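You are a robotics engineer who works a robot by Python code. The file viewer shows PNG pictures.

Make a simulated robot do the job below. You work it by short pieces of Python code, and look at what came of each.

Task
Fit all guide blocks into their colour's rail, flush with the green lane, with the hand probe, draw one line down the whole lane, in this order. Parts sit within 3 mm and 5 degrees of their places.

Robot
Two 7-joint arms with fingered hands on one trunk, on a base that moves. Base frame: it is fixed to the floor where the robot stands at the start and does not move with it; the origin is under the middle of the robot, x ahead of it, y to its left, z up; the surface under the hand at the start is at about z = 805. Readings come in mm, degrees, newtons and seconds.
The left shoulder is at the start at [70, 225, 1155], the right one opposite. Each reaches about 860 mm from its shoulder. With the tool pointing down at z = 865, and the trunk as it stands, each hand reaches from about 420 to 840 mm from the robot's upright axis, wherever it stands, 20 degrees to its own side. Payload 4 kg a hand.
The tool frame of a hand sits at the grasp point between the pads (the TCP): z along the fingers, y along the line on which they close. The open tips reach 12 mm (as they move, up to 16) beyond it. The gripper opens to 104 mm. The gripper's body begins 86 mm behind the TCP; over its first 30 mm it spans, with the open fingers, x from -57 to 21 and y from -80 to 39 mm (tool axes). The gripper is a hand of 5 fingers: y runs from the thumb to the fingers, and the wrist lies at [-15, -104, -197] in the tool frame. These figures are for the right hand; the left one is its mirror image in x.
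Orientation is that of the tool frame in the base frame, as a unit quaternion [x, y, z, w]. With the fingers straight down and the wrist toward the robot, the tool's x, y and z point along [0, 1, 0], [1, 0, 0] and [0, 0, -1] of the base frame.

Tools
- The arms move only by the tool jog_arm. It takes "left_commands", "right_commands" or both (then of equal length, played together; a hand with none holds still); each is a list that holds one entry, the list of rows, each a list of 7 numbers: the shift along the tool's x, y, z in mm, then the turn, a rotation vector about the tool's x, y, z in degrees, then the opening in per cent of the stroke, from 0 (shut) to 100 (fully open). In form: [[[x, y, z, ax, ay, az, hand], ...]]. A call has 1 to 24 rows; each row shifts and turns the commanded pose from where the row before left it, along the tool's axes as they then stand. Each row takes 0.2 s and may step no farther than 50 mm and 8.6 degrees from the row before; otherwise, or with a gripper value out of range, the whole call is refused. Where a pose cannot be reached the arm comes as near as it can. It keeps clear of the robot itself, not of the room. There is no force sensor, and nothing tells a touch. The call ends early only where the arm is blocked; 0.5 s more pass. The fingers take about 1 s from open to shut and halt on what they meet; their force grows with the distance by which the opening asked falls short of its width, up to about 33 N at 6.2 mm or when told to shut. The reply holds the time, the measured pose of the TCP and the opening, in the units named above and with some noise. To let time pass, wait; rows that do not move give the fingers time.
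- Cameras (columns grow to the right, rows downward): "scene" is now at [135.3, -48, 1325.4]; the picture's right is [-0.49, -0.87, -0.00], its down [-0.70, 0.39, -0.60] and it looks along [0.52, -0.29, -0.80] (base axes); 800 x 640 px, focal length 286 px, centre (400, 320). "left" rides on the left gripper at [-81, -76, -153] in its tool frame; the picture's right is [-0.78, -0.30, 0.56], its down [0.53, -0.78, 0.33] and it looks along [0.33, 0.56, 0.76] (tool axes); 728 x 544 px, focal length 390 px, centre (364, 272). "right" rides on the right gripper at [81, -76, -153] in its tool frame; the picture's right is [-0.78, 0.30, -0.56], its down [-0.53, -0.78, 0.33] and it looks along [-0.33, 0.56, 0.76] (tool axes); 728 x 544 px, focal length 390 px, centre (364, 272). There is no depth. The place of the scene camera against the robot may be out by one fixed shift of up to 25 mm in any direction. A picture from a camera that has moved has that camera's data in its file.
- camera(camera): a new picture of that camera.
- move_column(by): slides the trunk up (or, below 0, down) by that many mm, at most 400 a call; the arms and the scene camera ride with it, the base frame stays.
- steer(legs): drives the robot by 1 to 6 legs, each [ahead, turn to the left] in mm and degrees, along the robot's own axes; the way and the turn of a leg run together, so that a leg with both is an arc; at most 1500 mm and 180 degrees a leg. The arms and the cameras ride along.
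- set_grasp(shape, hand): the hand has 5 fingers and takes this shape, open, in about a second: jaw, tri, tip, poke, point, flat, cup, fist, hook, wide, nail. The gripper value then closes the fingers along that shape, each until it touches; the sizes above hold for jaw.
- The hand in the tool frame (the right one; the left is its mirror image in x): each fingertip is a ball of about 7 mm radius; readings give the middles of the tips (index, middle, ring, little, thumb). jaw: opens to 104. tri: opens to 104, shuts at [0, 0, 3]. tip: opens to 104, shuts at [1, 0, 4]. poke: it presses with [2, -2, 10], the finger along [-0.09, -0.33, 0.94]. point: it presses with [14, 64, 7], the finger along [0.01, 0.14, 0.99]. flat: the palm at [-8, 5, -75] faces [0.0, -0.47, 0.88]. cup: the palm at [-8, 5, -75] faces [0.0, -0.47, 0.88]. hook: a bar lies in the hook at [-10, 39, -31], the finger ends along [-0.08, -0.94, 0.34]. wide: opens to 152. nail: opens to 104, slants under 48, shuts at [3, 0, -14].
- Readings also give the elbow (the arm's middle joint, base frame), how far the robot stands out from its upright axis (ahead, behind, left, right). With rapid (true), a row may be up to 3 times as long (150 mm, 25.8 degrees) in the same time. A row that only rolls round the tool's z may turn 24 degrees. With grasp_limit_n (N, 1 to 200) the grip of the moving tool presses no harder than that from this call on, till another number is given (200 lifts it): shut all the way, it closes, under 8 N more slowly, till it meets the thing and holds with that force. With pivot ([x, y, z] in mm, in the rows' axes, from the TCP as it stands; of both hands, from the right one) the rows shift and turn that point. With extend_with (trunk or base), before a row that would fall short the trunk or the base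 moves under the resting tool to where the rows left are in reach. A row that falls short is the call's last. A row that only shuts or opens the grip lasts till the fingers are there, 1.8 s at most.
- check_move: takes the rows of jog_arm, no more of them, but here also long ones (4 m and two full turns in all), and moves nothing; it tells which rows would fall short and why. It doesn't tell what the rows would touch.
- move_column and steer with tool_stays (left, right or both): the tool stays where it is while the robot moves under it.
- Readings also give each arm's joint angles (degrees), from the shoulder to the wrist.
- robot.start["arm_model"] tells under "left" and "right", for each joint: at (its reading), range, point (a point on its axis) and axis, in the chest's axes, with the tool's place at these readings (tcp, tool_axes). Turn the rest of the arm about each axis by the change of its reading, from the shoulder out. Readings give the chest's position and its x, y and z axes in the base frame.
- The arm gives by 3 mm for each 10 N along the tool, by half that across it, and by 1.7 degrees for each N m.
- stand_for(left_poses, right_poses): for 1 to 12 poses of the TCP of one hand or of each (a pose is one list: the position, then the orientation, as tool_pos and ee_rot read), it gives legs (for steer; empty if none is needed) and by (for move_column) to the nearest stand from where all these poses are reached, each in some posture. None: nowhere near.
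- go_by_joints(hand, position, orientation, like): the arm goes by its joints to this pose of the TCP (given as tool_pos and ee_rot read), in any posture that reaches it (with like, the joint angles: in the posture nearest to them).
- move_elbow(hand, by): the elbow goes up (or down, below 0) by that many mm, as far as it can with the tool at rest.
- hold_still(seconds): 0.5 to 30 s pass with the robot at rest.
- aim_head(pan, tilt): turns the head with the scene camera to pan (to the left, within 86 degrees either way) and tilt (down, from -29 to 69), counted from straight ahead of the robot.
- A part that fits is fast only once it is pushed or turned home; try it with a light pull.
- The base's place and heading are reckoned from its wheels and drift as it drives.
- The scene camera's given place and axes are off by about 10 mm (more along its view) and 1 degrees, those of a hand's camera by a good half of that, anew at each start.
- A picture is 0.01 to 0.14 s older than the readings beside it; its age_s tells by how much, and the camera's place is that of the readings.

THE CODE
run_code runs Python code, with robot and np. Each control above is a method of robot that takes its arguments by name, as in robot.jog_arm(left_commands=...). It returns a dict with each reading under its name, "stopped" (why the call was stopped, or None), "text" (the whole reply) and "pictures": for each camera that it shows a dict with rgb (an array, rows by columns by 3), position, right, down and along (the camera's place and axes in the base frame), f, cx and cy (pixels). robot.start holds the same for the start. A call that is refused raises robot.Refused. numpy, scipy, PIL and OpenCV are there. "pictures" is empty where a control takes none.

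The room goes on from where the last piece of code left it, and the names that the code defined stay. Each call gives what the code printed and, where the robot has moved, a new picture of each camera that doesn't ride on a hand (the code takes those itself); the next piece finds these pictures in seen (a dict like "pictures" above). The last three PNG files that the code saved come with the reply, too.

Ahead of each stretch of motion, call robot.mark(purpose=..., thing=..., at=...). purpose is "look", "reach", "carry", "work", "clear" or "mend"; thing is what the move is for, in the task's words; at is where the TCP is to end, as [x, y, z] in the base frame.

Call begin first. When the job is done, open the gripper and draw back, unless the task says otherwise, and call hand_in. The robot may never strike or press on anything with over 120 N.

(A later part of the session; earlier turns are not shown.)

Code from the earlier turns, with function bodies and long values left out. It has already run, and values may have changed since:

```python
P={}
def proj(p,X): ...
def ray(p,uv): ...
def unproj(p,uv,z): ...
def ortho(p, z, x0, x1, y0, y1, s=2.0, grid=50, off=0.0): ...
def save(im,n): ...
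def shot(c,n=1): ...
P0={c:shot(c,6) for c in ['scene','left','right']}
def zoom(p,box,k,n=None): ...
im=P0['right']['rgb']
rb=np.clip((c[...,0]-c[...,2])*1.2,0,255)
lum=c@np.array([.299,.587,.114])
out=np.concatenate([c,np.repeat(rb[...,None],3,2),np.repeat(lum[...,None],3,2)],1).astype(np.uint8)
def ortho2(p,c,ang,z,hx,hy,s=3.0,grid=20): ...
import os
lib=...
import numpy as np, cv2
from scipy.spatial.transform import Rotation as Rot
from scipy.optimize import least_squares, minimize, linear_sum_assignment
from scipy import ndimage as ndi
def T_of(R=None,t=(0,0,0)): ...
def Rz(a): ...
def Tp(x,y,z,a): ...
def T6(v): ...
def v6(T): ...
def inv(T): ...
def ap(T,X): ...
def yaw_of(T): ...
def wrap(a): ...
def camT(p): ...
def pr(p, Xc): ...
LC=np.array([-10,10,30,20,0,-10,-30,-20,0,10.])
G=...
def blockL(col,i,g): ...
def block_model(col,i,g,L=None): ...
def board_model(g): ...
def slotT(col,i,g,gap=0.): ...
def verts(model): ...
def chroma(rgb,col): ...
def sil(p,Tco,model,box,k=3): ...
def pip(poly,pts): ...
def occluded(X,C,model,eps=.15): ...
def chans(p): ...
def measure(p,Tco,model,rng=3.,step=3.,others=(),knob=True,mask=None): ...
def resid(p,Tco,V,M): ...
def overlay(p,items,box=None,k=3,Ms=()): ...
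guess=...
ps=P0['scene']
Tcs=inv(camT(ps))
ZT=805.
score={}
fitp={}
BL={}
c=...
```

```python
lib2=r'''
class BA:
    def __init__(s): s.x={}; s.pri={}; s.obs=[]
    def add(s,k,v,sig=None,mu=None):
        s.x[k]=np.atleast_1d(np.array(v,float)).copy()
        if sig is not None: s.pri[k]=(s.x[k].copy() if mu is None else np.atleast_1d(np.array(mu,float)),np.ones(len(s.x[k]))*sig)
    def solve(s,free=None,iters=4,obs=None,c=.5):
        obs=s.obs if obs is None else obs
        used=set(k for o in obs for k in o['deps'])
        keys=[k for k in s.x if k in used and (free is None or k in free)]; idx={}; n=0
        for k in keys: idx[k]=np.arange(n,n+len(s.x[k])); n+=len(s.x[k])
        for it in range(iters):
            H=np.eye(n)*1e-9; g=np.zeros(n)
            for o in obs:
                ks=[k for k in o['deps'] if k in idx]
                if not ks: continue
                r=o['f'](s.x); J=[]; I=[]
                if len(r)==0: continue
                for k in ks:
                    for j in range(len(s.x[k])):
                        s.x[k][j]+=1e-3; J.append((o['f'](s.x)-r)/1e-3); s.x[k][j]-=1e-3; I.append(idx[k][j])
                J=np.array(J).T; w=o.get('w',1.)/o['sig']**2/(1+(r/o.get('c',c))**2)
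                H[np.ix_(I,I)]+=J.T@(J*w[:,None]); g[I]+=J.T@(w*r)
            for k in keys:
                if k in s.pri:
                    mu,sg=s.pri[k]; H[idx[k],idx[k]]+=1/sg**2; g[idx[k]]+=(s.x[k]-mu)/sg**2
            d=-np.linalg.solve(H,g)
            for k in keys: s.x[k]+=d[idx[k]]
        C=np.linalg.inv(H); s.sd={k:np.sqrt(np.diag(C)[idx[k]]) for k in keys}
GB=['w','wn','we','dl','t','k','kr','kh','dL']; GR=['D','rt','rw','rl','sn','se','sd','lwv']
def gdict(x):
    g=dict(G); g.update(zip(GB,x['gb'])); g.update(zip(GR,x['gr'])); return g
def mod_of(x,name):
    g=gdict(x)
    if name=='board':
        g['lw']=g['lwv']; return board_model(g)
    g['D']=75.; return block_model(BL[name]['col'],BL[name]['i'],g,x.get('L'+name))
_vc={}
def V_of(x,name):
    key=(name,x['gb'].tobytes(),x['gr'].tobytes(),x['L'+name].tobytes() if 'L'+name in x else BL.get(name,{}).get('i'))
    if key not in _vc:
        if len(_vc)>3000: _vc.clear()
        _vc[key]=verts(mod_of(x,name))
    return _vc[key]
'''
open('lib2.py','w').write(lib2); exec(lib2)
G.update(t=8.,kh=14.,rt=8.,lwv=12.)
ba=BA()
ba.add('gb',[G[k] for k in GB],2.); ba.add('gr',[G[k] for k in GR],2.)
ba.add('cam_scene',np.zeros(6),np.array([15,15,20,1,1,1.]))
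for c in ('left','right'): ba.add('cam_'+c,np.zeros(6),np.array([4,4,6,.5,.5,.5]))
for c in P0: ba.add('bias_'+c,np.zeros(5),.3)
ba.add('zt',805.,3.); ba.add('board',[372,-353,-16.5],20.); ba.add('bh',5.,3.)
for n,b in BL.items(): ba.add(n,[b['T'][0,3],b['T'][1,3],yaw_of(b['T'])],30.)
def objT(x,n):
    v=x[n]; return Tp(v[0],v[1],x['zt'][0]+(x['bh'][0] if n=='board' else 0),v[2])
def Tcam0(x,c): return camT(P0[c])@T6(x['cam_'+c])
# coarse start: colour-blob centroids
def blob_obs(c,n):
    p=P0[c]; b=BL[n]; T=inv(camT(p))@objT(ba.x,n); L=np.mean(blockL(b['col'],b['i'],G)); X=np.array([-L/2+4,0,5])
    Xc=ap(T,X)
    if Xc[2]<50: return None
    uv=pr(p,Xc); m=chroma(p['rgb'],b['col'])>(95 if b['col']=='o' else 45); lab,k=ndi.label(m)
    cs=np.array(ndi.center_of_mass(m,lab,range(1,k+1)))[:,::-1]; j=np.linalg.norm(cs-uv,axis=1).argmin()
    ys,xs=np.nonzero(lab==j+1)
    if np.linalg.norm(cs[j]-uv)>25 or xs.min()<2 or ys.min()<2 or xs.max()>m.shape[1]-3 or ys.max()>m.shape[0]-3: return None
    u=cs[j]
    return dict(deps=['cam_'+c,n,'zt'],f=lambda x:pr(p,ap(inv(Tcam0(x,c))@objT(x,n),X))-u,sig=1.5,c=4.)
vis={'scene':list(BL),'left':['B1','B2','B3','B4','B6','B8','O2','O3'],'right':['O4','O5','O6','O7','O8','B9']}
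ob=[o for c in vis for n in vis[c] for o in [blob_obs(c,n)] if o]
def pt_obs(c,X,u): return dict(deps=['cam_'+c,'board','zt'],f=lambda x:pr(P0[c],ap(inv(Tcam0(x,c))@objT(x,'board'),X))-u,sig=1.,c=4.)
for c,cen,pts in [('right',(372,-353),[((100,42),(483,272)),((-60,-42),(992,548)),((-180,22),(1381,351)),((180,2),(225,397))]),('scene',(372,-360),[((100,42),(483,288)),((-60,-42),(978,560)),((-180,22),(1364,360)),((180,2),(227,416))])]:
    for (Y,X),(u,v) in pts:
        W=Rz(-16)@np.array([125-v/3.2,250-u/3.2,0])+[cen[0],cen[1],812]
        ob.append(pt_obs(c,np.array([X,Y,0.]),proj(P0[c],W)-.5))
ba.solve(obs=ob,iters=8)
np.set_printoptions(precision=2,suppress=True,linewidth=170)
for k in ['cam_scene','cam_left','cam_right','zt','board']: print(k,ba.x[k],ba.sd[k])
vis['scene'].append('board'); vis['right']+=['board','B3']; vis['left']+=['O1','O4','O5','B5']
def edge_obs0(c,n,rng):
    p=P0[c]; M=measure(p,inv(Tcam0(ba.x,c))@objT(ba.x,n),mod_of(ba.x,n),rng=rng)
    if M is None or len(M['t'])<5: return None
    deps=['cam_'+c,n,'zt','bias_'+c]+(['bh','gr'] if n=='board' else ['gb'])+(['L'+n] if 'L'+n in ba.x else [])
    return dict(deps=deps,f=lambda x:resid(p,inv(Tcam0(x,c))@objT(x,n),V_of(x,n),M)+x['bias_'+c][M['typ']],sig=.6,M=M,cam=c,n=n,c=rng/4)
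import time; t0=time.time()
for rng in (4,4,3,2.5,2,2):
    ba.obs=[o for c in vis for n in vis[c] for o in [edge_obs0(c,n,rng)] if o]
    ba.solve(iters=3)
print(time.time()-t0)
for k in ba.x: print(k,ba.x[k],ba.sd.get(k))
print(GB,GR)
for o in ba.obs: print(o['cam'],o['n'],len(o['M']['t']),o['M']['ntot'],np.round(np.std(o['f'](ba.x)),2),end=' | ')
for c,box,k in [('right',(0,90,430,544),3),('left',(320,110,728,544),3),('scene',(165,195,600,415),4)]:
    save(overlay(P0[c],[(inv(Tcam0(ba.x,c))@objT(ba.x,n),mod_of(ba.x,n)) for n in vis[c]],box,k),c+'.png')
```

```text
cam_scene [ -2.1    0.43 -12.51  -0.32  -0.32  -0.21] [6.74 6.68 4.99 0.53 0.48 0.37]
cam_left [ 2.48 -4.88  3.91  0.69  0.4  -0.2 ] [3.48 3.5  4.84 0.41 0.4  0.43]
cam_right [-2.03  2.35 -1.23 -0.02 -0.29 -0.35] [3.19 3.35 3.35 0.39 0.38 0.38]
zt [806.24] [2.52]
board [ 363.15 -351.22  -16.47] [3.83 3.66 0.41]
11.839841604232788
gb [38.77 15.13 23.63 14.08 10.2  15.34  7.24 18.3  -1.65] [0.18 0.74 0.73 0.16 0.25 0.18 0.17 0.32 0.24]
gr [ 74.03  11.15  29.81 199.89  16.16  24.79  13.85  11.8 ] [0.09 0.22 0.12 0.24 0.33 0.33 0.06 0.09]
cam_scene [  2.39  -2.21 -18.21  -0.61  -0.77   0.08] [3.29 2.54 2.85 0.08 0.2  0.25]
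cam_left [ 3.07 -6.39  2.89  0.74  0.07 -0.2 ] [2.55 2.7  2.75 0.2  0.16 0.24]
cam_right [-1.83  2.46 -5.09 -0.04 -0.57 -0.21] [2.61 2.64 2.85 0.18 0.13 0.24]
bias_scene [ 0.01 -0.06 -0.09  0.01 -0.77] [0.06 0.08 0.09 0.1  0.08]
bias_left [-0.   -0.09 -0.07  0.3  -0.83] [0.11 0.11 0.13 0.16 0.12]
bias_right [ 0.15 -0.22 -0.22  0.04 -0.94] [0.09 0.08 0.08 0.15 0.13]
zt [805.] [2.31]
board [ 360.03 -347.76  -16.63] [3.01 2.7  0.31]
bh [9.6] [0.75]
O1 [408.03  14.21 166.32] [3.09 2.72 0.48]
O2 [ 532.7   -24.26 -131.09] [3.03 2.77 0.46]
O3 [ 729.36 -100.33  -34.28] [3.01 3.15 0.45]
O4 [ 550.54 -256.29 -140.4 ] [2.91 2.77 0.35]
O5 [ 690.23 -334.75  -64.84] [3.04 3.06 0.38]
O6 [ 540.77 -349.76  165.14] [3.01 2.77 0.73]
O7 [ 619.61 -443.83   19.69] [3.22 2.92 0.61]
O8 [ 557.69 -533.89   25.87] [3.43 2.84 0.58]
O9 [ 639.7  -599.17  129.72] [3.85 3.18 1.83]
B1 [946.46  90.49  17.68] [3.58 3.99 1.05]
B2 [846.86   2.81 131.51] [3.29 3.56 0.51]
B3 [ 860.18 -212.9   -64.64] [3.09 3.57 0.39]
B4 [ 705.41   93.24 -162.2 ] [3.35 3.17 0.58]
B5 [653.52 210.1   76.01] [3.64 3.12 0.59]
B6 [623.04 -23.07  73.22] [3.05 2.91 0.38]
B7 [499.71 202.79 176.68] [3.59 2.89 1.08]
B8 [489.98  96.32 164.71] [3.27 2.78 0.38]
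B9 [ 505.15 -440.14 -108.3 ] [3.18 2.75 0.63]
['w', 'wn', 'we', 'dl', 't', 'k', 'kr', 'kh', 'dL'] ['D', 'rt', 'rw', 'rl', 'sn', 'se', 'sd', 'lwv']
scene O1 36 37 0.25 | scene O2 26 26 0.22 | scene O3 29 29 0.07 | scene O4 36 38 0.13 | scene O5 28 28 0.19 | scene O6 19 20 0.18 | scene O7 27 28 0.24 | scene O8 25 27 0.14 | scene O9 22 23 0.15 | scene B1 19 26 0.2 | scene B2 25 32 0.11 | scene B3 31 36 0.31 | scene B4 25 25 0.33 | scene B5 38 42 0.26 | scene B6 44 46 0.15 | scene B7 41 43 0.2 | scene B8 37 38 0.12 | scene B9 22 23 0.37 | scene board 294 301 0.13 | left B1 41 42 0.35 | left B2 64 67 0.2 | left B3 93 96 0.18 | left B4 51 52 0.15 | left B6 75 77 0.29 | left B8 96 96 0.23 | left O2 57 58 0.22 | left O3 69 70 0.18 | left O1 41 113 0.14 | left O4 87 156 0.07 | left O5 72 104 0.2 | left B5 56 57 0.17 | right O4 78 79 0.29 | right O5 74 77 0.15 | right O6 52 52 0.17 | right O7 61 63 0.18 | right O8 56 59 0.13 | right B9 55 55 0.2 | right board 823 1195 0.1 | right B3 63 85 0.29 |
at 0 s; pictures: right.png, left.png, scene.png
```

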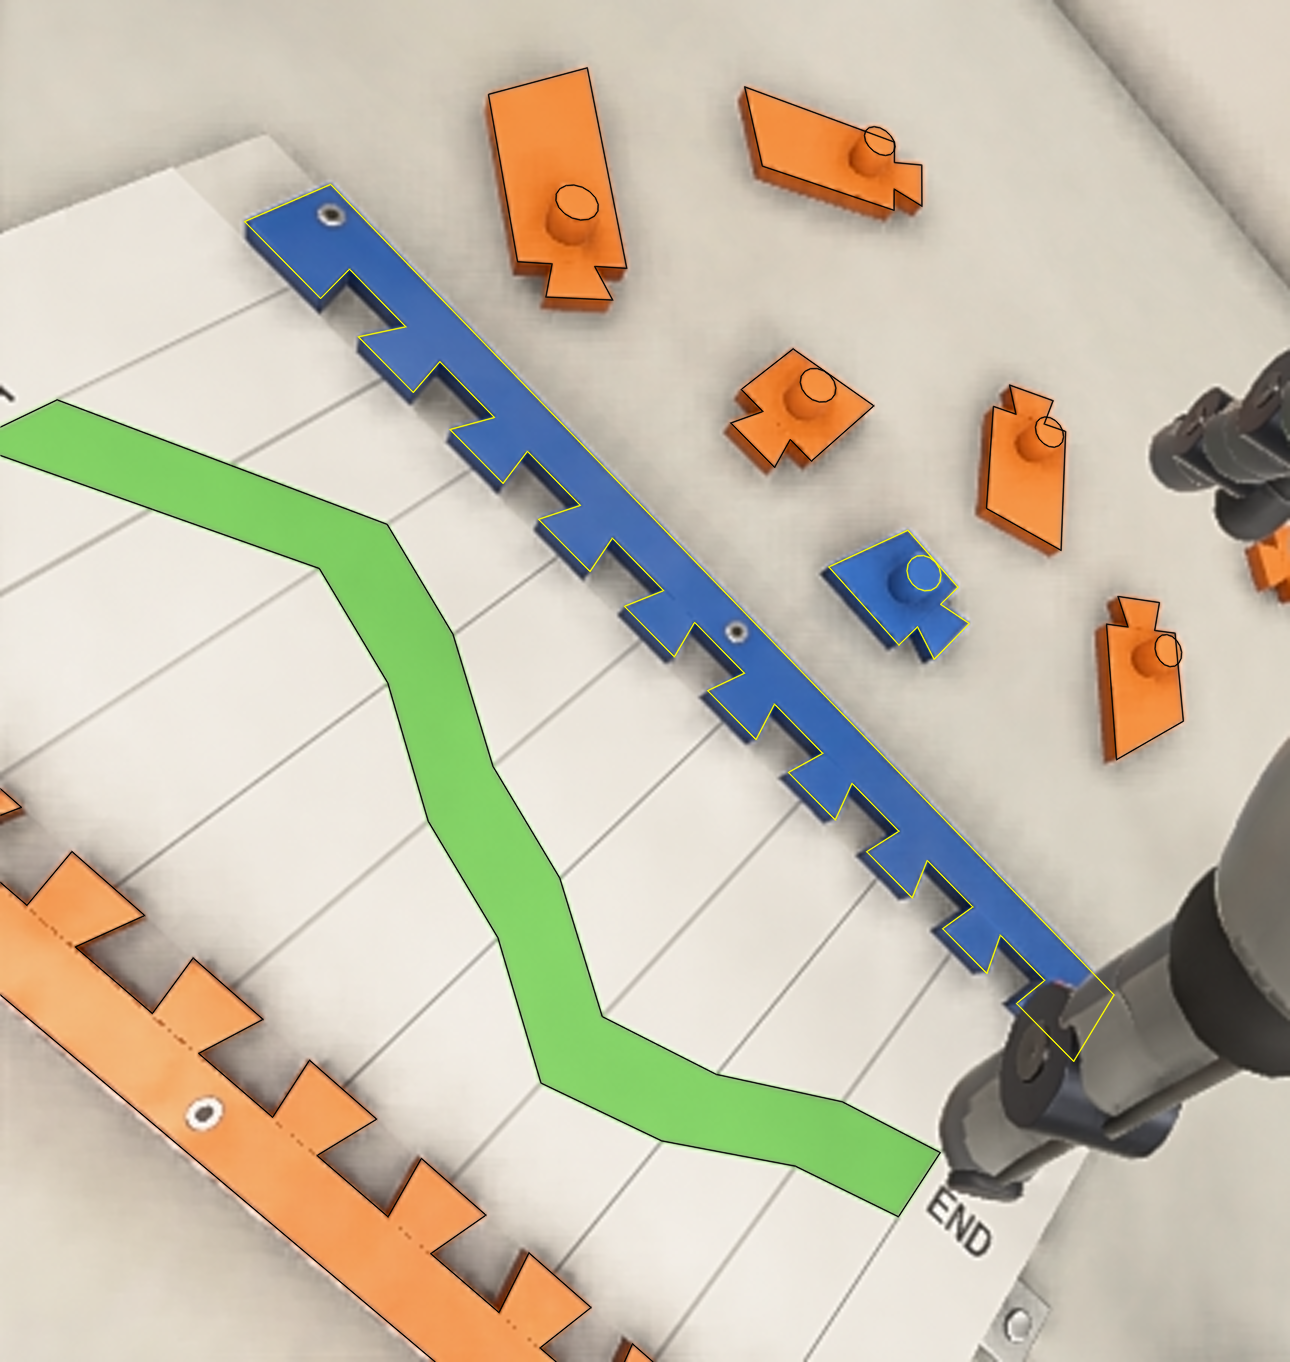

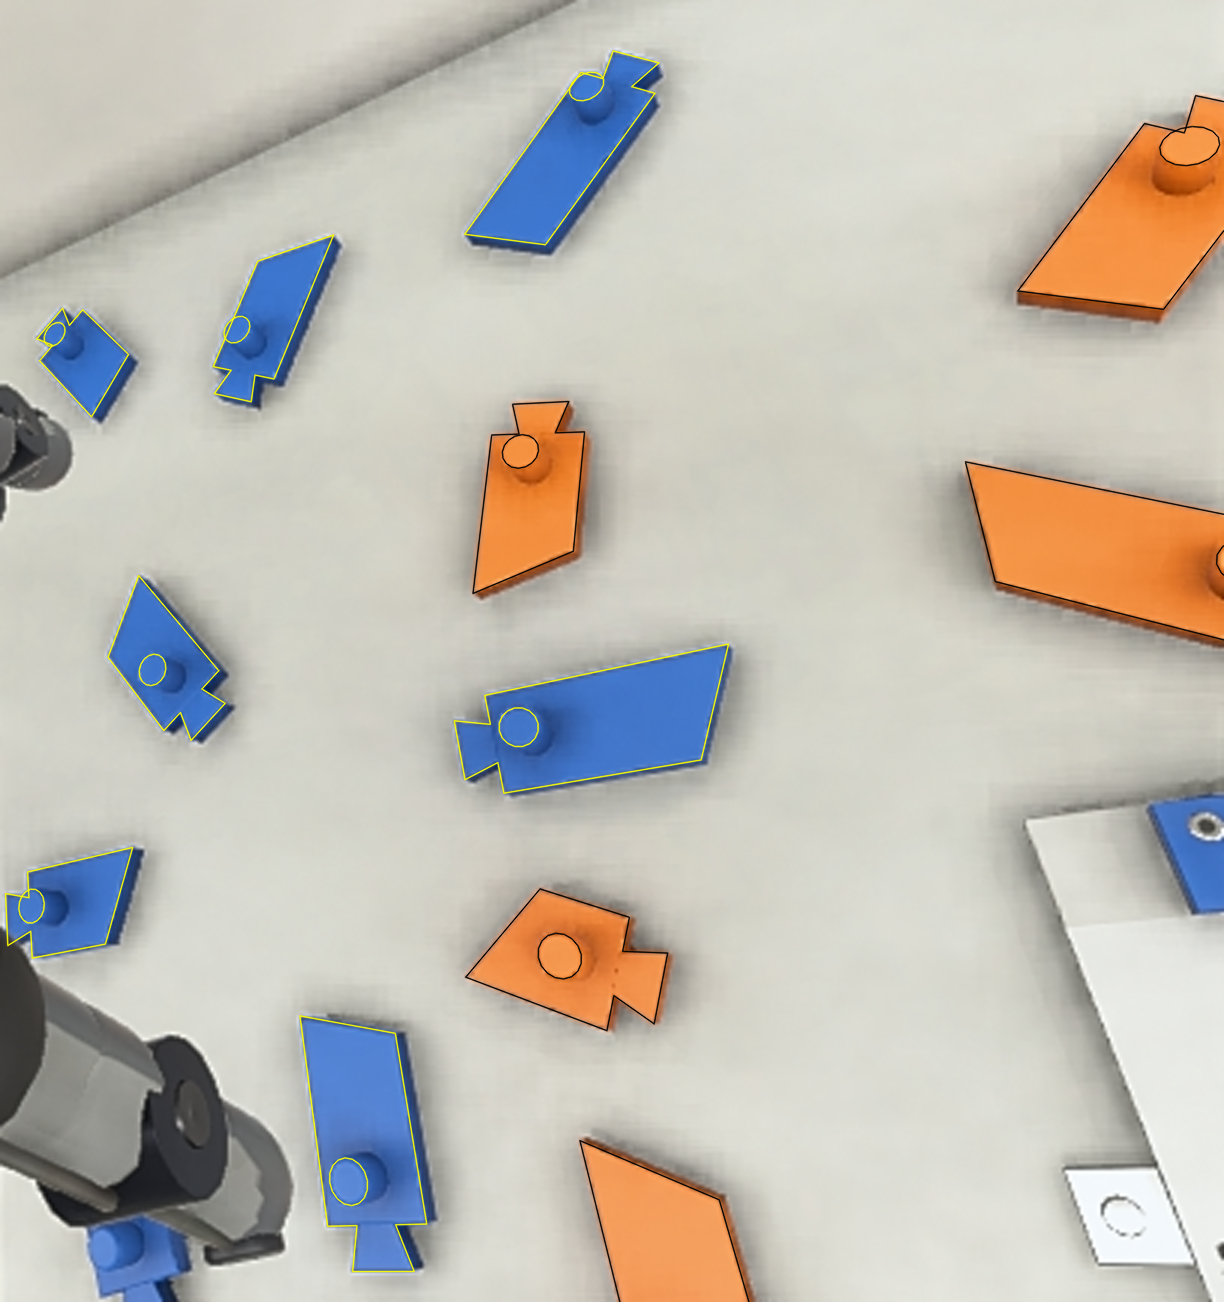

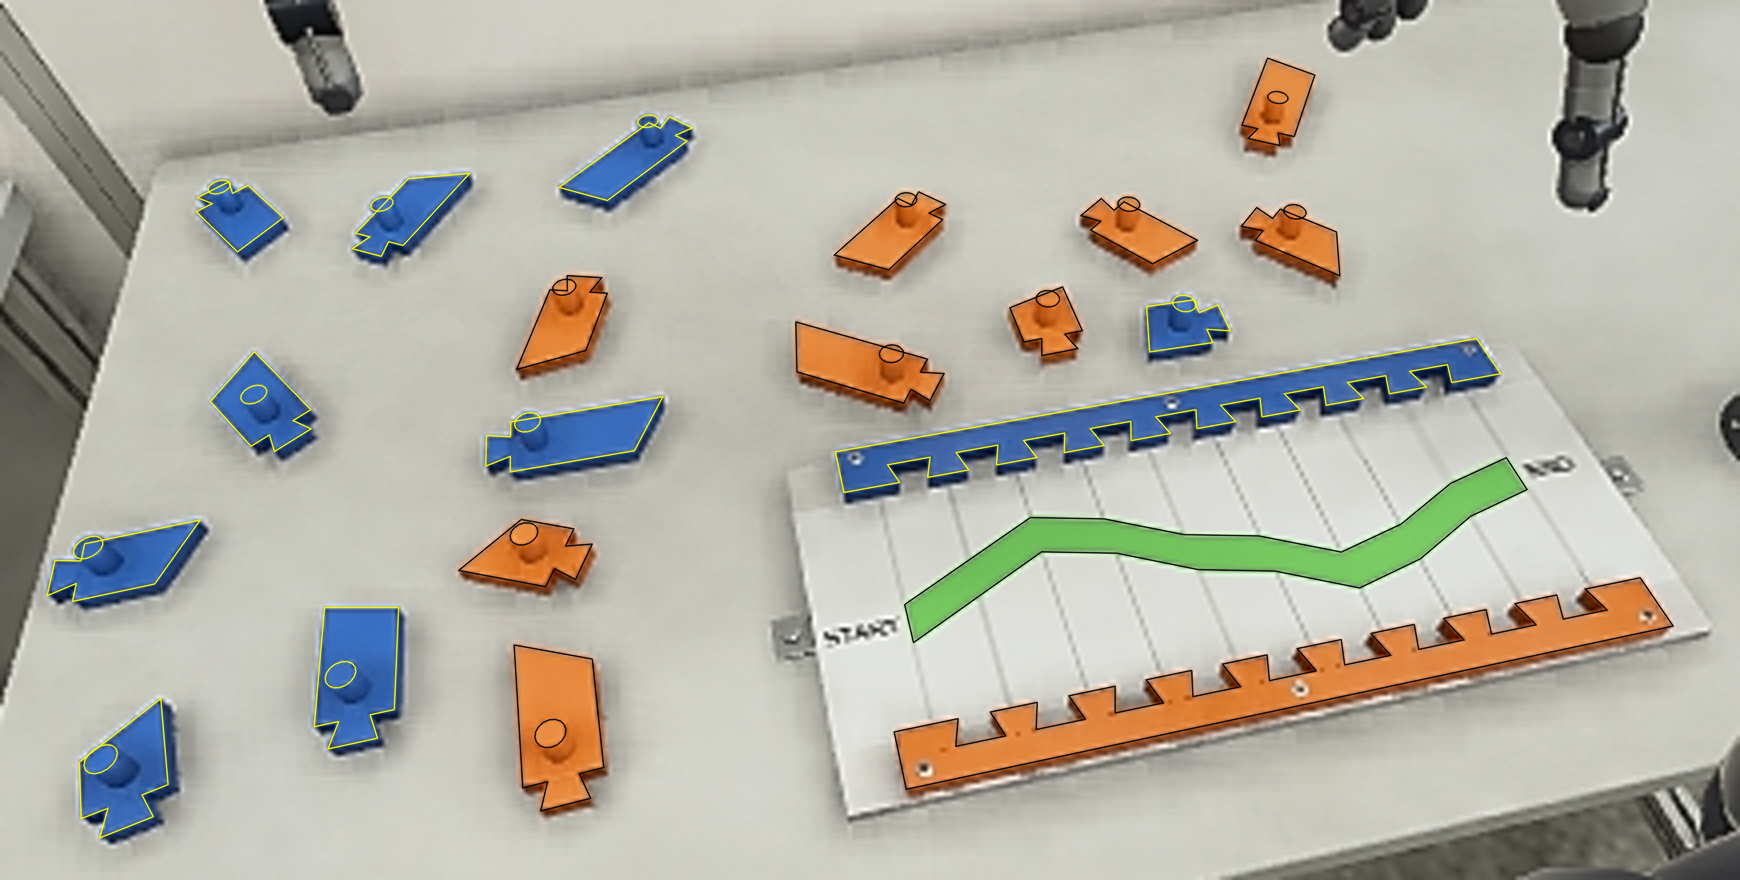

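```python
lib3=r'''
AM=robot.start['arm_model']
def rotm(a,th):
    K=np.array([[0,-a[2],a[1]],[a[2],0,-a[0]],[-a[1],a[0],0]]); return np.eye(3)+np.sin(th)*K+(1-np.cos(th))*K@K
KM={}
for h in AM:
    m=AM[h]; ax=np.array(m['axis'],float); ax/=np.linalg.norm(ax,axis=1)[:,None]
    KM[h]=dict(ax=ax,pt=np.array(m['point'],float),at=np.array(m['at']),rg=np.array(m['range']),T=T_of(Rot.from_matrix(np.array(m['tool_axes']).T).as_matrix(),m['tcp']))
def fk(h,q,jac=False):
    m=KM[h]; R=np.eye(3); t=np.zeros(3); A=[];Pn=[]
    for i in range(7):
        A.append(R@m['ax'][i]); Pn.append(R@m['pt'][i]+t)
        Ri=rotm(m['ax'][i],np.radians(q[i]-m['at'][i])); t=R@(m['pt'][i]-Ri@m['pt'][i])+t; R=R@Ri
    T=T_of(R,t)@m['T']
    if not jac: return T
    A=np.array(A);Pn=np.array(Pn); d=T[:3,3]-Pn
    Jv=np.stack([A[:,1]*d[:,2]-A[:,2]*d[:,1],A[:,2]*d[:,0]-A[:,0]*d[:,2],A[:,0]*d[:,1]-A[:,1]*d[:,0]])
    return T,np.r_[Jv,A.T*200]*np.pi/180,Pn
def toolT(pos,yaw):  # fingers down, tool y along heading yaw
    return T_of(Rz(yaw)@np.array([[0,1,0],[1,0,0],[0,0,-1.]]),pos)
def tool_yaw(T): return np.degrees(np.arctan2(T[1,1],T[0,1]))
def poseT(r,h): return T_of(Rot.from_quat(r[h+'_ee_rot']).as_matrix(),r[h+'_tool_pos'])
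def rel_row(T0,T1,grip): return [float(a) for a in v6(inv(T0)@T1)]+[float(grip)]
'''
open('lib3.py','w').write(lib3); exec(lib3)
for h in KM:
    T,J,Pn=fk(h,KM[h]['at']*0,True); print(h,Pn.round(0).tolist(),T.round(2))
Tl=poseT(robot.start,'left'); Tr=poseT(robot.start,'right')
r=robot.check_move(left_commands=[[rel_row(Tl,toolT([640,-23,830],0),50)]]); print(r)
r=robot.check_move(left_commands=[[rel_row(Tl,toolT([930,90,830],0),50)]]); print(r)
r=robot.check_move(right_commands=[[rel_row(Tr,toolT([430,-350,840],0),50)]+[[0,0,0,0,0,-15,50]]*14]); print(r)
r=robot.check_move(right_commands=[[rel_row(Tr,toolT([430,-350,840],0),50)]+[[0,0,0,0,0,15,50]]*14]); print(r)
```

```text
left [[70.0, 155.0, 0.0], [70.0, 225.0, 0.0], [70.0, 225.0, -99.0], [90.0, 225.0, -330.0], [70.0, 225.0, -429.0], [70.0, 225.0, -640.0], [70.0, 225.0, -695.0]] [[   0.      0.8    -0.6    34.7 ]
 [   1.     -0.     -0.    209.86]
 [  -0.     -0.6    -0.8  -860.19]
 [   0.      0.      0.      1.  ]]
right [[70.0, -155.0, 0.0], [70.0, -225.0, 0.0], [70.0, -225.0, -99.0], [90.0, -225.0, -330.0], [70.0, -225.0, -429.0], [70.0, -225.0, -640.0], [70.0, -225.0, -695.0]] [[   0.      0.8    -0.6    34.45]
 [   1.     -0.      0.   -209.85]
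 [  -0.     -0.6    -0.8  -860.22]
 [   0.      0.      0.      1.  ]]
{'stopped': None, 'text': 'every row is in reach\nleft fingertips at the last pose, as now bent (base frame): [[698.0, -29.0, 828.0], [699.0, -12.0, 827.0], [700.0, 5.0, 831.0], [697.0, 20.0, 850.0], [581.0, -23.0, 829.0]]', 'every row is in reach': '', 'left fingertips at the last pose, as now bent (base frame)': [[698.0, -29.0, 828.0], [699.0, -12.0, 827.0], [700.0, 5.0, 831.0], [697.0, 20.0, 850.0], [581.0, -23.0, 829.0]], 'pictures': {}}
{'stopped': None, 'text': 'left hand would fall short: row 1 (row 1: the arm is stretched; short by 178.0 mm and 0.0 degrees; no clear posture reaches the last pose from here; it does with the base 200.0 mm ahead and 0.0 to the left; with extend_with the robot looks for a place from which the rows are in reach)\nleft fingertips at the last pose, as now bent (base frame): [[988.0, 84.0, 828.0], [989.0, 101.0, 827.0], [990.0, 118.0, 831.0], [987.0, 133.0, 850.0], [871.0, 90.0, 829.0]]', 'left hand would fall short': 'row 1 (row 1: the arm is stretched; short by 178.0 mm and 0.0 degrees; no clear posture reaches the last pose from here; it does with the base 200.0 mm ahead and 0.0 to the left; with extend_with the robot looks for a place from which the rows are in reach)', 'left fingertips at the last pose, as now bent (base frame)': [[988.0, 84.0, 828.0], [989.0, 101.0, 827.0], [990.0, 118.0, 831.0], [987.0, 133.0, 850.0], [871.0, 90.0, 829.0]], 'pictures': {}}
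{'stopped': None, 'text': 'every row is in reach\nright fingertips at the last pose, as now bent (base frame): [[383.0, -385.0, 837.0], [373.0, -370.0, 836.0], [365.0, -356.0, 840.0], [359.0, -342.0, 859.0], [481.0, -321.0, 838.0]]', 'every row is in reach': '', 'right fingertips at the last pose, as now bent (base frame)': [[383.0, -385.0, 837.0], [373.0, -370.0, 836.0], [365.0, -356.0, 840.0], [359.0, -342.0, 859.0], [481.0, -321.0, 838.0]], 'pictures': {}}
{'stopped': None, 'text': 'right hand would fall short: row 10, 11, 12, 13, 14, 15 (row 10: joint 6, 7 at its end (1 is at the shoulder); short by 1.0 mm and 15.0 degrees; another posture of the arm reaches the last pose; with extend_with the robot looks for a place from which the rows are in reach)\nright fingertips at the last pose, as now bent (base frame): [[377.0, -327.0, 837.0], [384.0, -311.0, 836.0], [393.0, -297.0, 840.0], [402.0, -285.0, 859.0], [481.0, -380.0, 838.0]]', 'right hand would fall short': 'row 10, 11, 12, 13, 14, 15 (row 10: joint 6, 7 at its end (1 is at the shoulder); short by 1.0 mm and 15.0 degrees; another posture of the arm reaches the last pose; with extend_with the robot looks for a place from which the rows are in reach)', 'right fingertips at the last pose, as now bent (base frame)': [[377.0, -327.0, 837.0], [384.0, -311.0, 836.0], [393.0, -297.0, 840.0], [402.0, -285.0, 859.0], [481.0, -380.0, 838.0]], 'pictures': {}}
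at 0 s; pictures: scene
```

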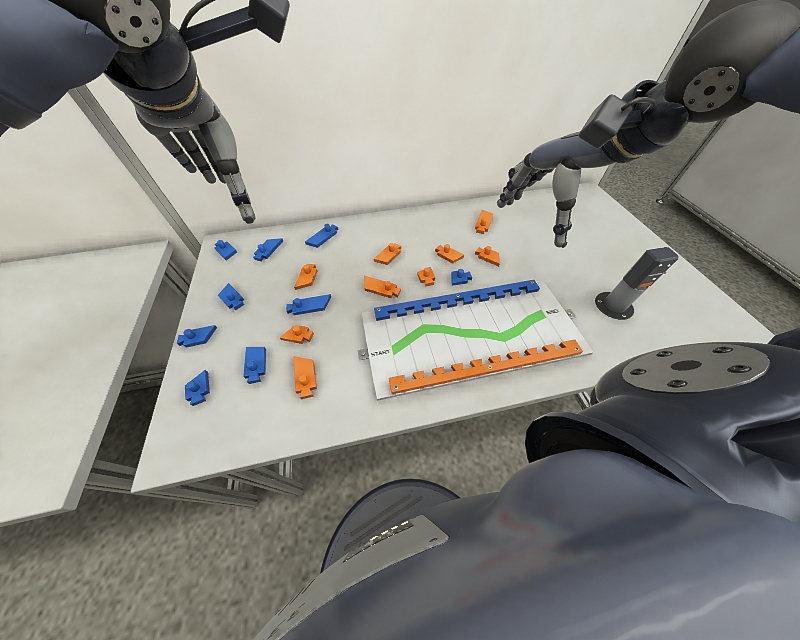

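```python
def cam_true(p,corr):
    T=camT(p)@T6(corr); q=dict(p); q.update(position=T[:3,3],right=T[:3,0],down=T[:3,1],along=T[:3,2]); return q
sc=cam_true(P0['scene'],ba.x['cam_scene'])
RB=Rz(-16.63)
def nl(X): return (np.asarray(X)@RB).round(0)
for nme,uv,z in [('front-left corner',(131,491),805),('front edge',(590,388),805),('back-left',(204,234),805),('back-right',(598,183),805),('right edge',(770,332),805),('probe base',(614.5,306),808),('left table fr',(72,510),805),('left table br',(171,241),805),('base front',(400,480),250),('base front',(400,480),150)]:
    X=unproj(sc,np.array(uv,float),z); print(nme,X.round(),nl(X))
im=zoom(P0['scene'],(40,360,640,640),2.6); im=np.clip((im/255.)**.7*255,0,255).astype(np.uint8); save(im,'a.png')
save(P0['scene']['rgb'],'b.png')
```

```text
front-left corner [384. 320. 805.] [277. 417. 805.]
front edge [ 143. -473.  805.] [ 273. -413.  805.]
back-left [1039.  129.  805.] [959. 421. 805.]
back-right [  649. -1119.   805.] [ 942. -887.  805.]
right edge [  40. -924.  805.] [ 303. -874.  805.]
probe base [ 255. -689.  808.] [ 442. -587.  808.]
left table fr [400. 402. 805.] [269. 500. 805.]
left table br [1053.  219.  805.] [946. 511. 805.]
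base front [247. -98. 250.] [264. -23. 250.]
base front [ 258. -102.  150.] [276. -24. 150.]
at 0 s; pictures: a.png, b.png
```

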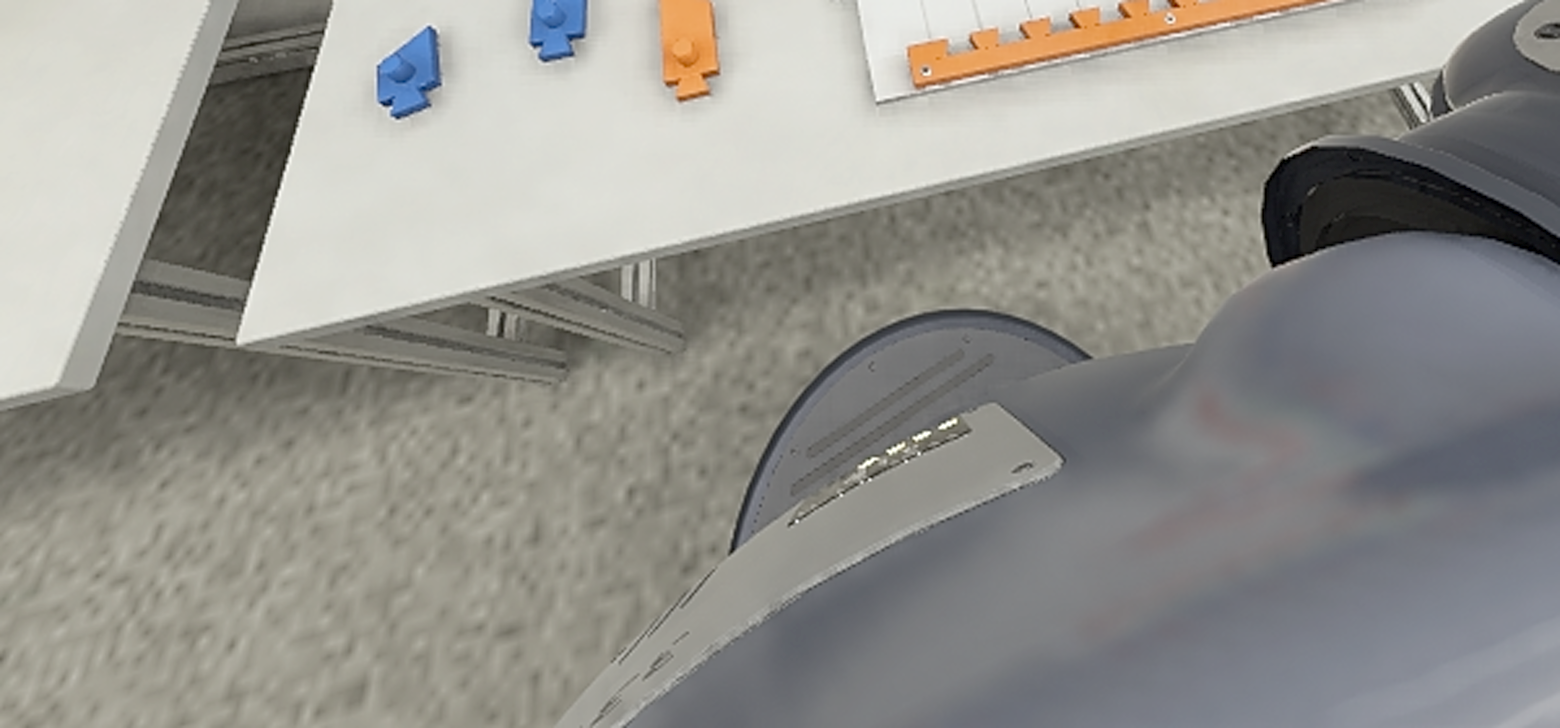

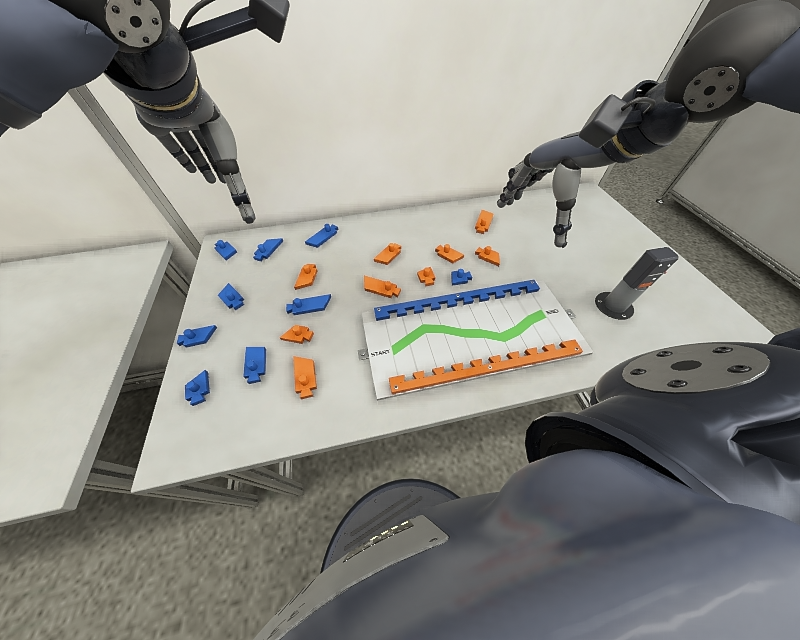

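```python
lib4=r'''
ZK={}
for h in KM:
    T,J,Pn=fk(h,np.zeros(7),True); A=np.round(J[3:].T/200*180/np.pi)
    ZK[h]=dict(A=A,S=np.round(Pn[1]),E=np.round(Pn[3]),W=np.round(Pn[5]),T=T,wt=ap(inv(T),Pn[5]))
def seq(A): return ''.join('XYZ'[np.abs(a).argmax()] for a in A), np.array([a[np.abs(a).argmax()] for a in A])
SW=np.radians(np.arange(-180,180,7.5))
def ik_all(h,T):
    """T in chest frame -> joint sets over swivel (n,7), elbows, wrist distance"""
    z=ZK[h]; Wt=ap(T,z['wt']); d=Wt-z['S']; L=np.linalg.norm(d)
    u=z['E']-z['S']; f=z['W']-z['E']; lu,lf=np.linalg.norm(u),np.linalg.norm(f)
    c=(L*L-lu*lu-lf*lf)/(2*lu*lf)
    if abs(c)>=1: return None
    q4=np.arccos(c)+np.arccos(u@f/lu/lf); R4=rotm(z['A'][3],q4); w0=u+R4@f
    if abs(np.linalg.norm(w0)-L)>1: q4=np.arccos(c)-np.arccos(u@f/lu/lf); R4=rotm(z['A'][3],q4); w0=u+R4@f
    ax=np.cross(w0,d); R0=rotm(ax/np.linalg.norm(ax),np.arccos(np.clip(w0@d/L/L,-1,1)))
    Rs=Rot.from_rotvec(SW[:,None]*d/L).as_matrix()@R0
    s1,g1=seq(z['A'][:3]); e=Rot.from_matrix(Rs).as_euler(s1,degrees=True)
    qs=np.r_[e,np.c_[wrap(e[:,0]+180),wrap(180-e[:,1]),wrap(e[:,2]+180)]]*g1; Rs=np.r_[Rs,Rs]
    Rw=np.transpose(Rs@R4,(0,2,1))@T[:3,:3]@z['T'][:3,:3].T
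    s2,g2=seq(z['A'][4:]); e=Rot.from_matrix(Rw).as_euler(s2,degrees=True)
    qw=np.r_[e,np.c_[wrap(e[:,0]+180),-e[:,1],wrap(e[:,2]+180)]]*g2
    Q=np.c_[np.r_[qs,qs],np.full(len(qw),np.degrees(q4)),qw]; E=z['S']+Rs@u
    return Q,np.r_[E,E],L,Wt
def margin(h,Q): rg=KM[h]['rg']; return np.minimum(Q-rg[:,0],rg[:,1]-Q)
def body_d(X):
    q=np.abs(X-np.array([10,0,-100]))-np.array([130,150,220]); return np.linalg.norm(np.maximum(q,0),axis=-1)
def comfort(h,T,full=False):
    r=ik_all(h,T)
    if r is None: return (99,None) if full else 99
    Q,E,L,Wt=r; m=margin(h,Q); m[:,3]+=8
    c=(np.maximum(0,30-m)/20)**2; c=c.sum(1)+50*(m.min(1)<4)
    sg=1 if h=='left' else -1
    c+=(np.maximum(0,110-body_d(E))/30)**2+(np.maximum(0,E[:,2]-30)/120)**2+(np.maximum(0,-E[:,2]-220)/40)**2+50*(Q[:,5]*KM[h]['at'][5]*0<0)
    pts=np.r_[Wt[None],ap(T,[[-81*sg,-76,-153],[0,0,0]])]
    c+=((np.maximum(0,110-body_d(pts))/30)**2).sum()+(max(0,L-590)/20)**2
    j=c.argmin()
    return (c[j],Q[j]) if full else c[j]
'''
open('lib4.py','w').write(lib4); exec(lib4)
import warnings; warnings.filterwarnings('ignore')
for h in KM:
    print(ZK[h]['A'].tolist(),ZK[h]['wt'])
    Q,E,L,_=ik_all(h,KM[h]['T']); j=np.abs(Q-KM[h]['at']).sum(1).argmin(); print(Q[j],KM[h]['at'],E[j],fk(h,Q[j])[:3,3],KM[h]['T'][:3,3])
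# lookup table of comfort for the left arm over x,y,yaw (right is its mirror)
t0=time.time()
xs=np.arange(100,861,40); ys=np.arange(-520,901,40); yw=np.arange(-180,181,15)
def table(dz):
    A=np.full((len(xs),len(ys),len(yw)),99.)
    for i,x in enumerate(xs):
        for j,y in enumerate(ys):
            if np.hypot(x-70,y-225)>770: continue
            for k,a in enumerate(yw): A[i,j,k]=min(99,comfort('left',toolT([x,y,845-1156-dz],a)))
    return A
TAB={0:table(0)}; print(time.time()-t0)
for x,y in [(380,0),(380,-200),(500,-200),(500,0),(500,200),(700,200),(300,200),(300,-280)]:
    print(x,y,np.round(TAB[0][list(xs).index(x),list(ys).index(y)],1))
```

```text
[[0.0, -1.0, 0.0], [1.0, 0.0, 0.0], [-0.0, 0.0, 1.0], [-0.0, -1.0, 0.0], [-0.0, 0.0, 1.0], [-0.0, -1.0, 0.0], [-0.0, 0.0, 1.0]] [  15.09 -104.37 -197.22]
[ 104.31   12.38  -77.61   90.08 -112.28   96.77 -106.04] [ 103.71   12.21  -76.87   90.02 -112.93   97.32 -106.3 ] [385.32 276.68  84.88] [554.47 -29.78 -27.  ] [554.7 -30.  -27.1]
[[0.0, -1.0, 0.0], [-1.0, 0.0, -0.0], [0.0, -0.0, -1.0], [-0.0, -1.0, 0.0], [0.0, -0.0, -1.0], [-0.0, -1.0, -0.0], [0.0, -0.0, -1.0]] [ -15.03 -104.46 -197.22]
[ 36.37 130.02 -32.62 132.74 106.21 -41.72  23.48] [ 35.55 130.8  -32.53 132.7  106.88 -40.73  23.03] [ -37.4  -484.64  174.22] [ 364.21 -403.17  -83.85] [ 364.4 -403.4  -84. ]
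25.220008611679077
380 0 [0.  0.  0.  0.  0.  0.  0.  0.  0.1 0.2 0.2 0.2 0.1 0.1 0.4 0.6 0.7 0.8 0.9 0.8 0.6 0.4 0.2 0.  0. ]
380 -200 [54.6 51.9  1.   0.5  0.3  0.1  0.1  0.1  0.1  0.2  0.5  1.   1.8 52.8 53.8 54.8 55.8 56.9 59.5 62.8 65.8 99.  63.5 58.9 54.6]
500 -200 [99.  99.  99.  59.   2.4  0.5  0.3  0.2  0.2  0.2  0.4  0.7  1.1 51.9 53.  55.3 62.  99.  99.  99.  99.  99.  99.  99.  99. ]
500 0 [0.6 0.1 0.  0.  0.  0.  0.  0.  0.  0.  0.  0.  0.  0.  0.  0.2 0.5 0.8 1.1 1.4 1.6 1.7 1.7 1.3 0.6]
500 200 [0.3 0.1 0.  0.  0.  0.  0.  0.  0.  0.  0.  0.  0.  0.  0.  0.1 0.2 0.3 0.4 0.4 0.5 0.5 0.5 0.4 0.3]
700 200 [99.  99.  99.  99.  99.  99.  99.   4.6  0.7  0.   0.   0.   0.   0.   0.   0.   0.   1.2  6.4 99.  99.  99.  99.  99.  99. ]
300 200 [ 0.   0.   0.   0.   0.1  0.2  0.4  0.8  1.7 53.8 55.5 55.  54.4 55.7 56.5 54.7  2.8  1.7  1.1  0.6  0.4  0.2  0.1  0.   0. ]
300 -280 [59.8 54.6 52.7 51.9  1.4  1.1  1.2  1.2  1.3 51.7 52.6 53.7 55.1 56.6 58.1 59.9 64.4 77.7 99.  99.  99.  99.  99.  99.  59.8]
at 0 s; pictures: none, as the robot has not moved
```

```python
from scipy.interpolate import RegularGridInterpolator as RGI
IT=RGI((xs,ys,yw),np.minimum(TAB[0],30),bounds_error=False,fill_value=30)
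g=gdict(ba.x); TB=objT(ba.x,'board')
KN={}
for n,b in BL.items():
    Ta=objT(ba.x,n)@Tp(-g['k'],0,0,0); Tb=TB@slotT(b['col'],b['i'],g)@Tp(-g['k'],0,0,0)
    KN[n]=(Ta[:2,3],yaw_of(Ta),Tb[:2,3],yaw_of(Tb))
PH=np.arange(-180,180,7.5)
def cst(h,B,pos,yaws):
    q=ap(inv(B),[pos[0],pos[1],0]); a=wrap(yaws-yaw_of(B))
    if h=='right': q[1]*=-1; a=-a
    return IT(np.c_[np.full(len(a),q[0]),np.full(len(a),q[1]),a])
def stand(n0,l0,hd): return Tp(0,0,0,-16.63)@Tp(n0,l0,0,hd)
def evalstand(B,hands=('left','right')):
    out={}
    for n,(pa,ya,pb,yb) in KN.items():
        best=(99,)
        for h in hands:
            c=cst(h,B,pa,ya+PH)+cst(h,B,pb,yb+PH)+0.6*np.sin(np.radians(PH))**2
            rel=wrap(np.c_[ya+PH,yb+PH]-yaw_of(B))*(1 if h=='right' else -1)
            c+=(np.maximum(0,np.abs(wrap(rel-30))-70)**2).sum(1)/3000
            j=c.argmin()
            if c[j]<best[0]: best=(c[j],h[0],PH[j])
        out[n]=best
    return out
res=[]
for n0 in (0,40,80,110):
    for l0 in (-150,-100,-50,0,50):
        for hd in (-45,-30,-20,-10,0,16.6):
            o=evalstand(stand(n0,l0,hd)); res.append((sum(min(v[0],15) for v in o.values()),n0,l0,hd,o))
res.sort(key=lambda r:r[0])
for n0 in (0,40,80,110):
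    for r in [r for r in res if r[1]==n0][:4]:
        print(round(r[0],1),r[1:4],' '.join(f"{n}:{v[1]}{v[0]:.0f}" for n,v in r[4].items()))
```

```text
37.5 (0, 50, -45) O1:l0 O2:l0 O3:l0 O4:l0 O5:l0 O6:l0 O7:l2 O8:l20 O9:r30 B1:l1 B2:l1 B3:l1 B4:l1 B5:l0 B6:l0 B7:l0 B8:l0 B9:l0
40.9 (0, 0, -45) O1:l0 O2:l0 O3:l0 O4:l0 O5:l0 O6:l0 O7:l1 O8:l4 O9:r30 B1:l2 B2:l0 B3:l1 B4:l1 B5:l0 B6:l0 B7:l30 B8:l0 B9:l0
41.3 (0, -150, -30) O1:l0 O2:l0 O3:l0 O4:l0 O5:l0 O6:l0 O7:l1 O8:l2 O9:l29 B1:r30 B2:l1 B3:l3 B4:l1 B5:l0 B6:l0 B7:l1 B8:l1 B9:l0
42.6 (0, -100, -30) O1:l0 O2:l0 O3:l0 O4:l0 O5:l0 O6:l0 O7:l1 O8:l4 O9:r30 B1:l26 B2:l0 B3:l3 B4:l1 B5:l0 B6:l0 B7:l1 B8:l0 B9:l0
26.1 (40, -50, -30) O1:l0 O2:l0 O3:l0 O4:l0 O5:l0 O6:l0 O7:l1 O8:r3 O9:r30 B1:l1 B2:l0 B3:l1 B4:l1 B5:l0 B6:l0 B7:l1 B8:l1 B9:l0
26.1 (40, 0, -30) O1:l1 O2:l0 O3:l0 O4:l0 O5:l0 O6:r0 O7:l2 O8:r3 O9:r30 B1:l1 B2:l1 B3:l1 B4:l1 B5:l0 B6:l0 B7:l0 B8:l1 B9:l0
28.8 (40, -100, -30) O1:l0 O2:l0 O3:l0 O4:l0 O5:l0 O6:l0 O7:l1 O8:l2 O9:l22 B1:l4 B2:l0 B3:l1 B4:l1 B5:l0 B6:l0 B7:l1 B8:l1 B9:l0
34.0 (40, 50, -30) O1:l1 O2:l0 O3:l0 O4:l0 O5:l1 O6:r0 O7:l5 O8:r4 O9:r30 B1:l1 B2:l1 B3:l3 B4:l0 B5:l0 B6:l0 B7:l0 B8:l1 B9:l0
24.1 (80, 0, -30) O1:l1 O2:l0 O3:l0 O4:l0 O5:l0 O6:r0 O7:l2 O8:r1 O9:r30 B1:l0 B2:l0 B3:l0 B4:l1 B5:l0 B6:l0 B7:l0 B8:l1 B9:l0
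24.1 (80, -50, -30) O1:l1 O2:l0 O3:l1 O4:l0 O5:l0 O6:l0 O7:l1 O8:r1 O9:l18 B1:l0 B2:l0 B3:l0 B4:l1 B5:l0 B6:l0 B7:l1 B8:l1 B9:l0
24.9 (80, -100, -20) O1:l1 O2:l0 O3:l1 O4:l1 O5:l0 O6:l0 O7:r1 O8:r1 O9:r13 B1:l3 B2:l0 B3:l1 B4:l1 B5:l0 B6:l0 B7:l1 B8:l1 B9:l0
25.8 (80, -50, -20) O1:l1 O2:l0 O3:l1 O4:l0 O5:l1 O6:l0 O7:r1 O8:r1 O9:r16 B1:l1 B2:l0 B3:l1 B4:l1 B5:l0 B6:l0 B7:l1 B8:l1 B9:l0
20.7 (110, -50, -20) O1:l1 O2:l1 O3:l1 O4:l1 O5:l1 O6:l0 O7:r1 O8:r1 O9:r10 B1:l1 B2:l0 B3:l1 B4:l1 B5:l0 B6:l0 B7:l1 B8:l1 B9:l0
23.3 (110, -150, -20) O1:l1 O2:l0 O3:l2 O4:l1 O5:l0 O6:l0 O7:l1 O8:r1 O9:l10 B1:l1 B2:l0 B3:l0 B4:l1 B5:l0 B6:l0 B7:l1 B8:l1 B9:r1
23.8 (110, -100, -20) O1:l1 O2:l0 O3:l1 O4:l1 O5:l0 O6:l0 O7:r1 O8:r1 O9:r13 B1:l0 B2:l0 B3:l0 B4:l1 B5:l0 B6:l0 B7:l1 B8:l1 B9:r0
24.2 (110, 0, -20) O1:l1 O2:l1 O3:l1 O4:l0 O5:l1 O6:l1 O7:r1 O8:r1 O9:r11 B1:l1 B2:l1 B3:l1 B4:l0 B5:l0 B6:l0 B7:l1 B8:l2 B9:l0
at 0 s; pictures: none, as the robot has not moved
```

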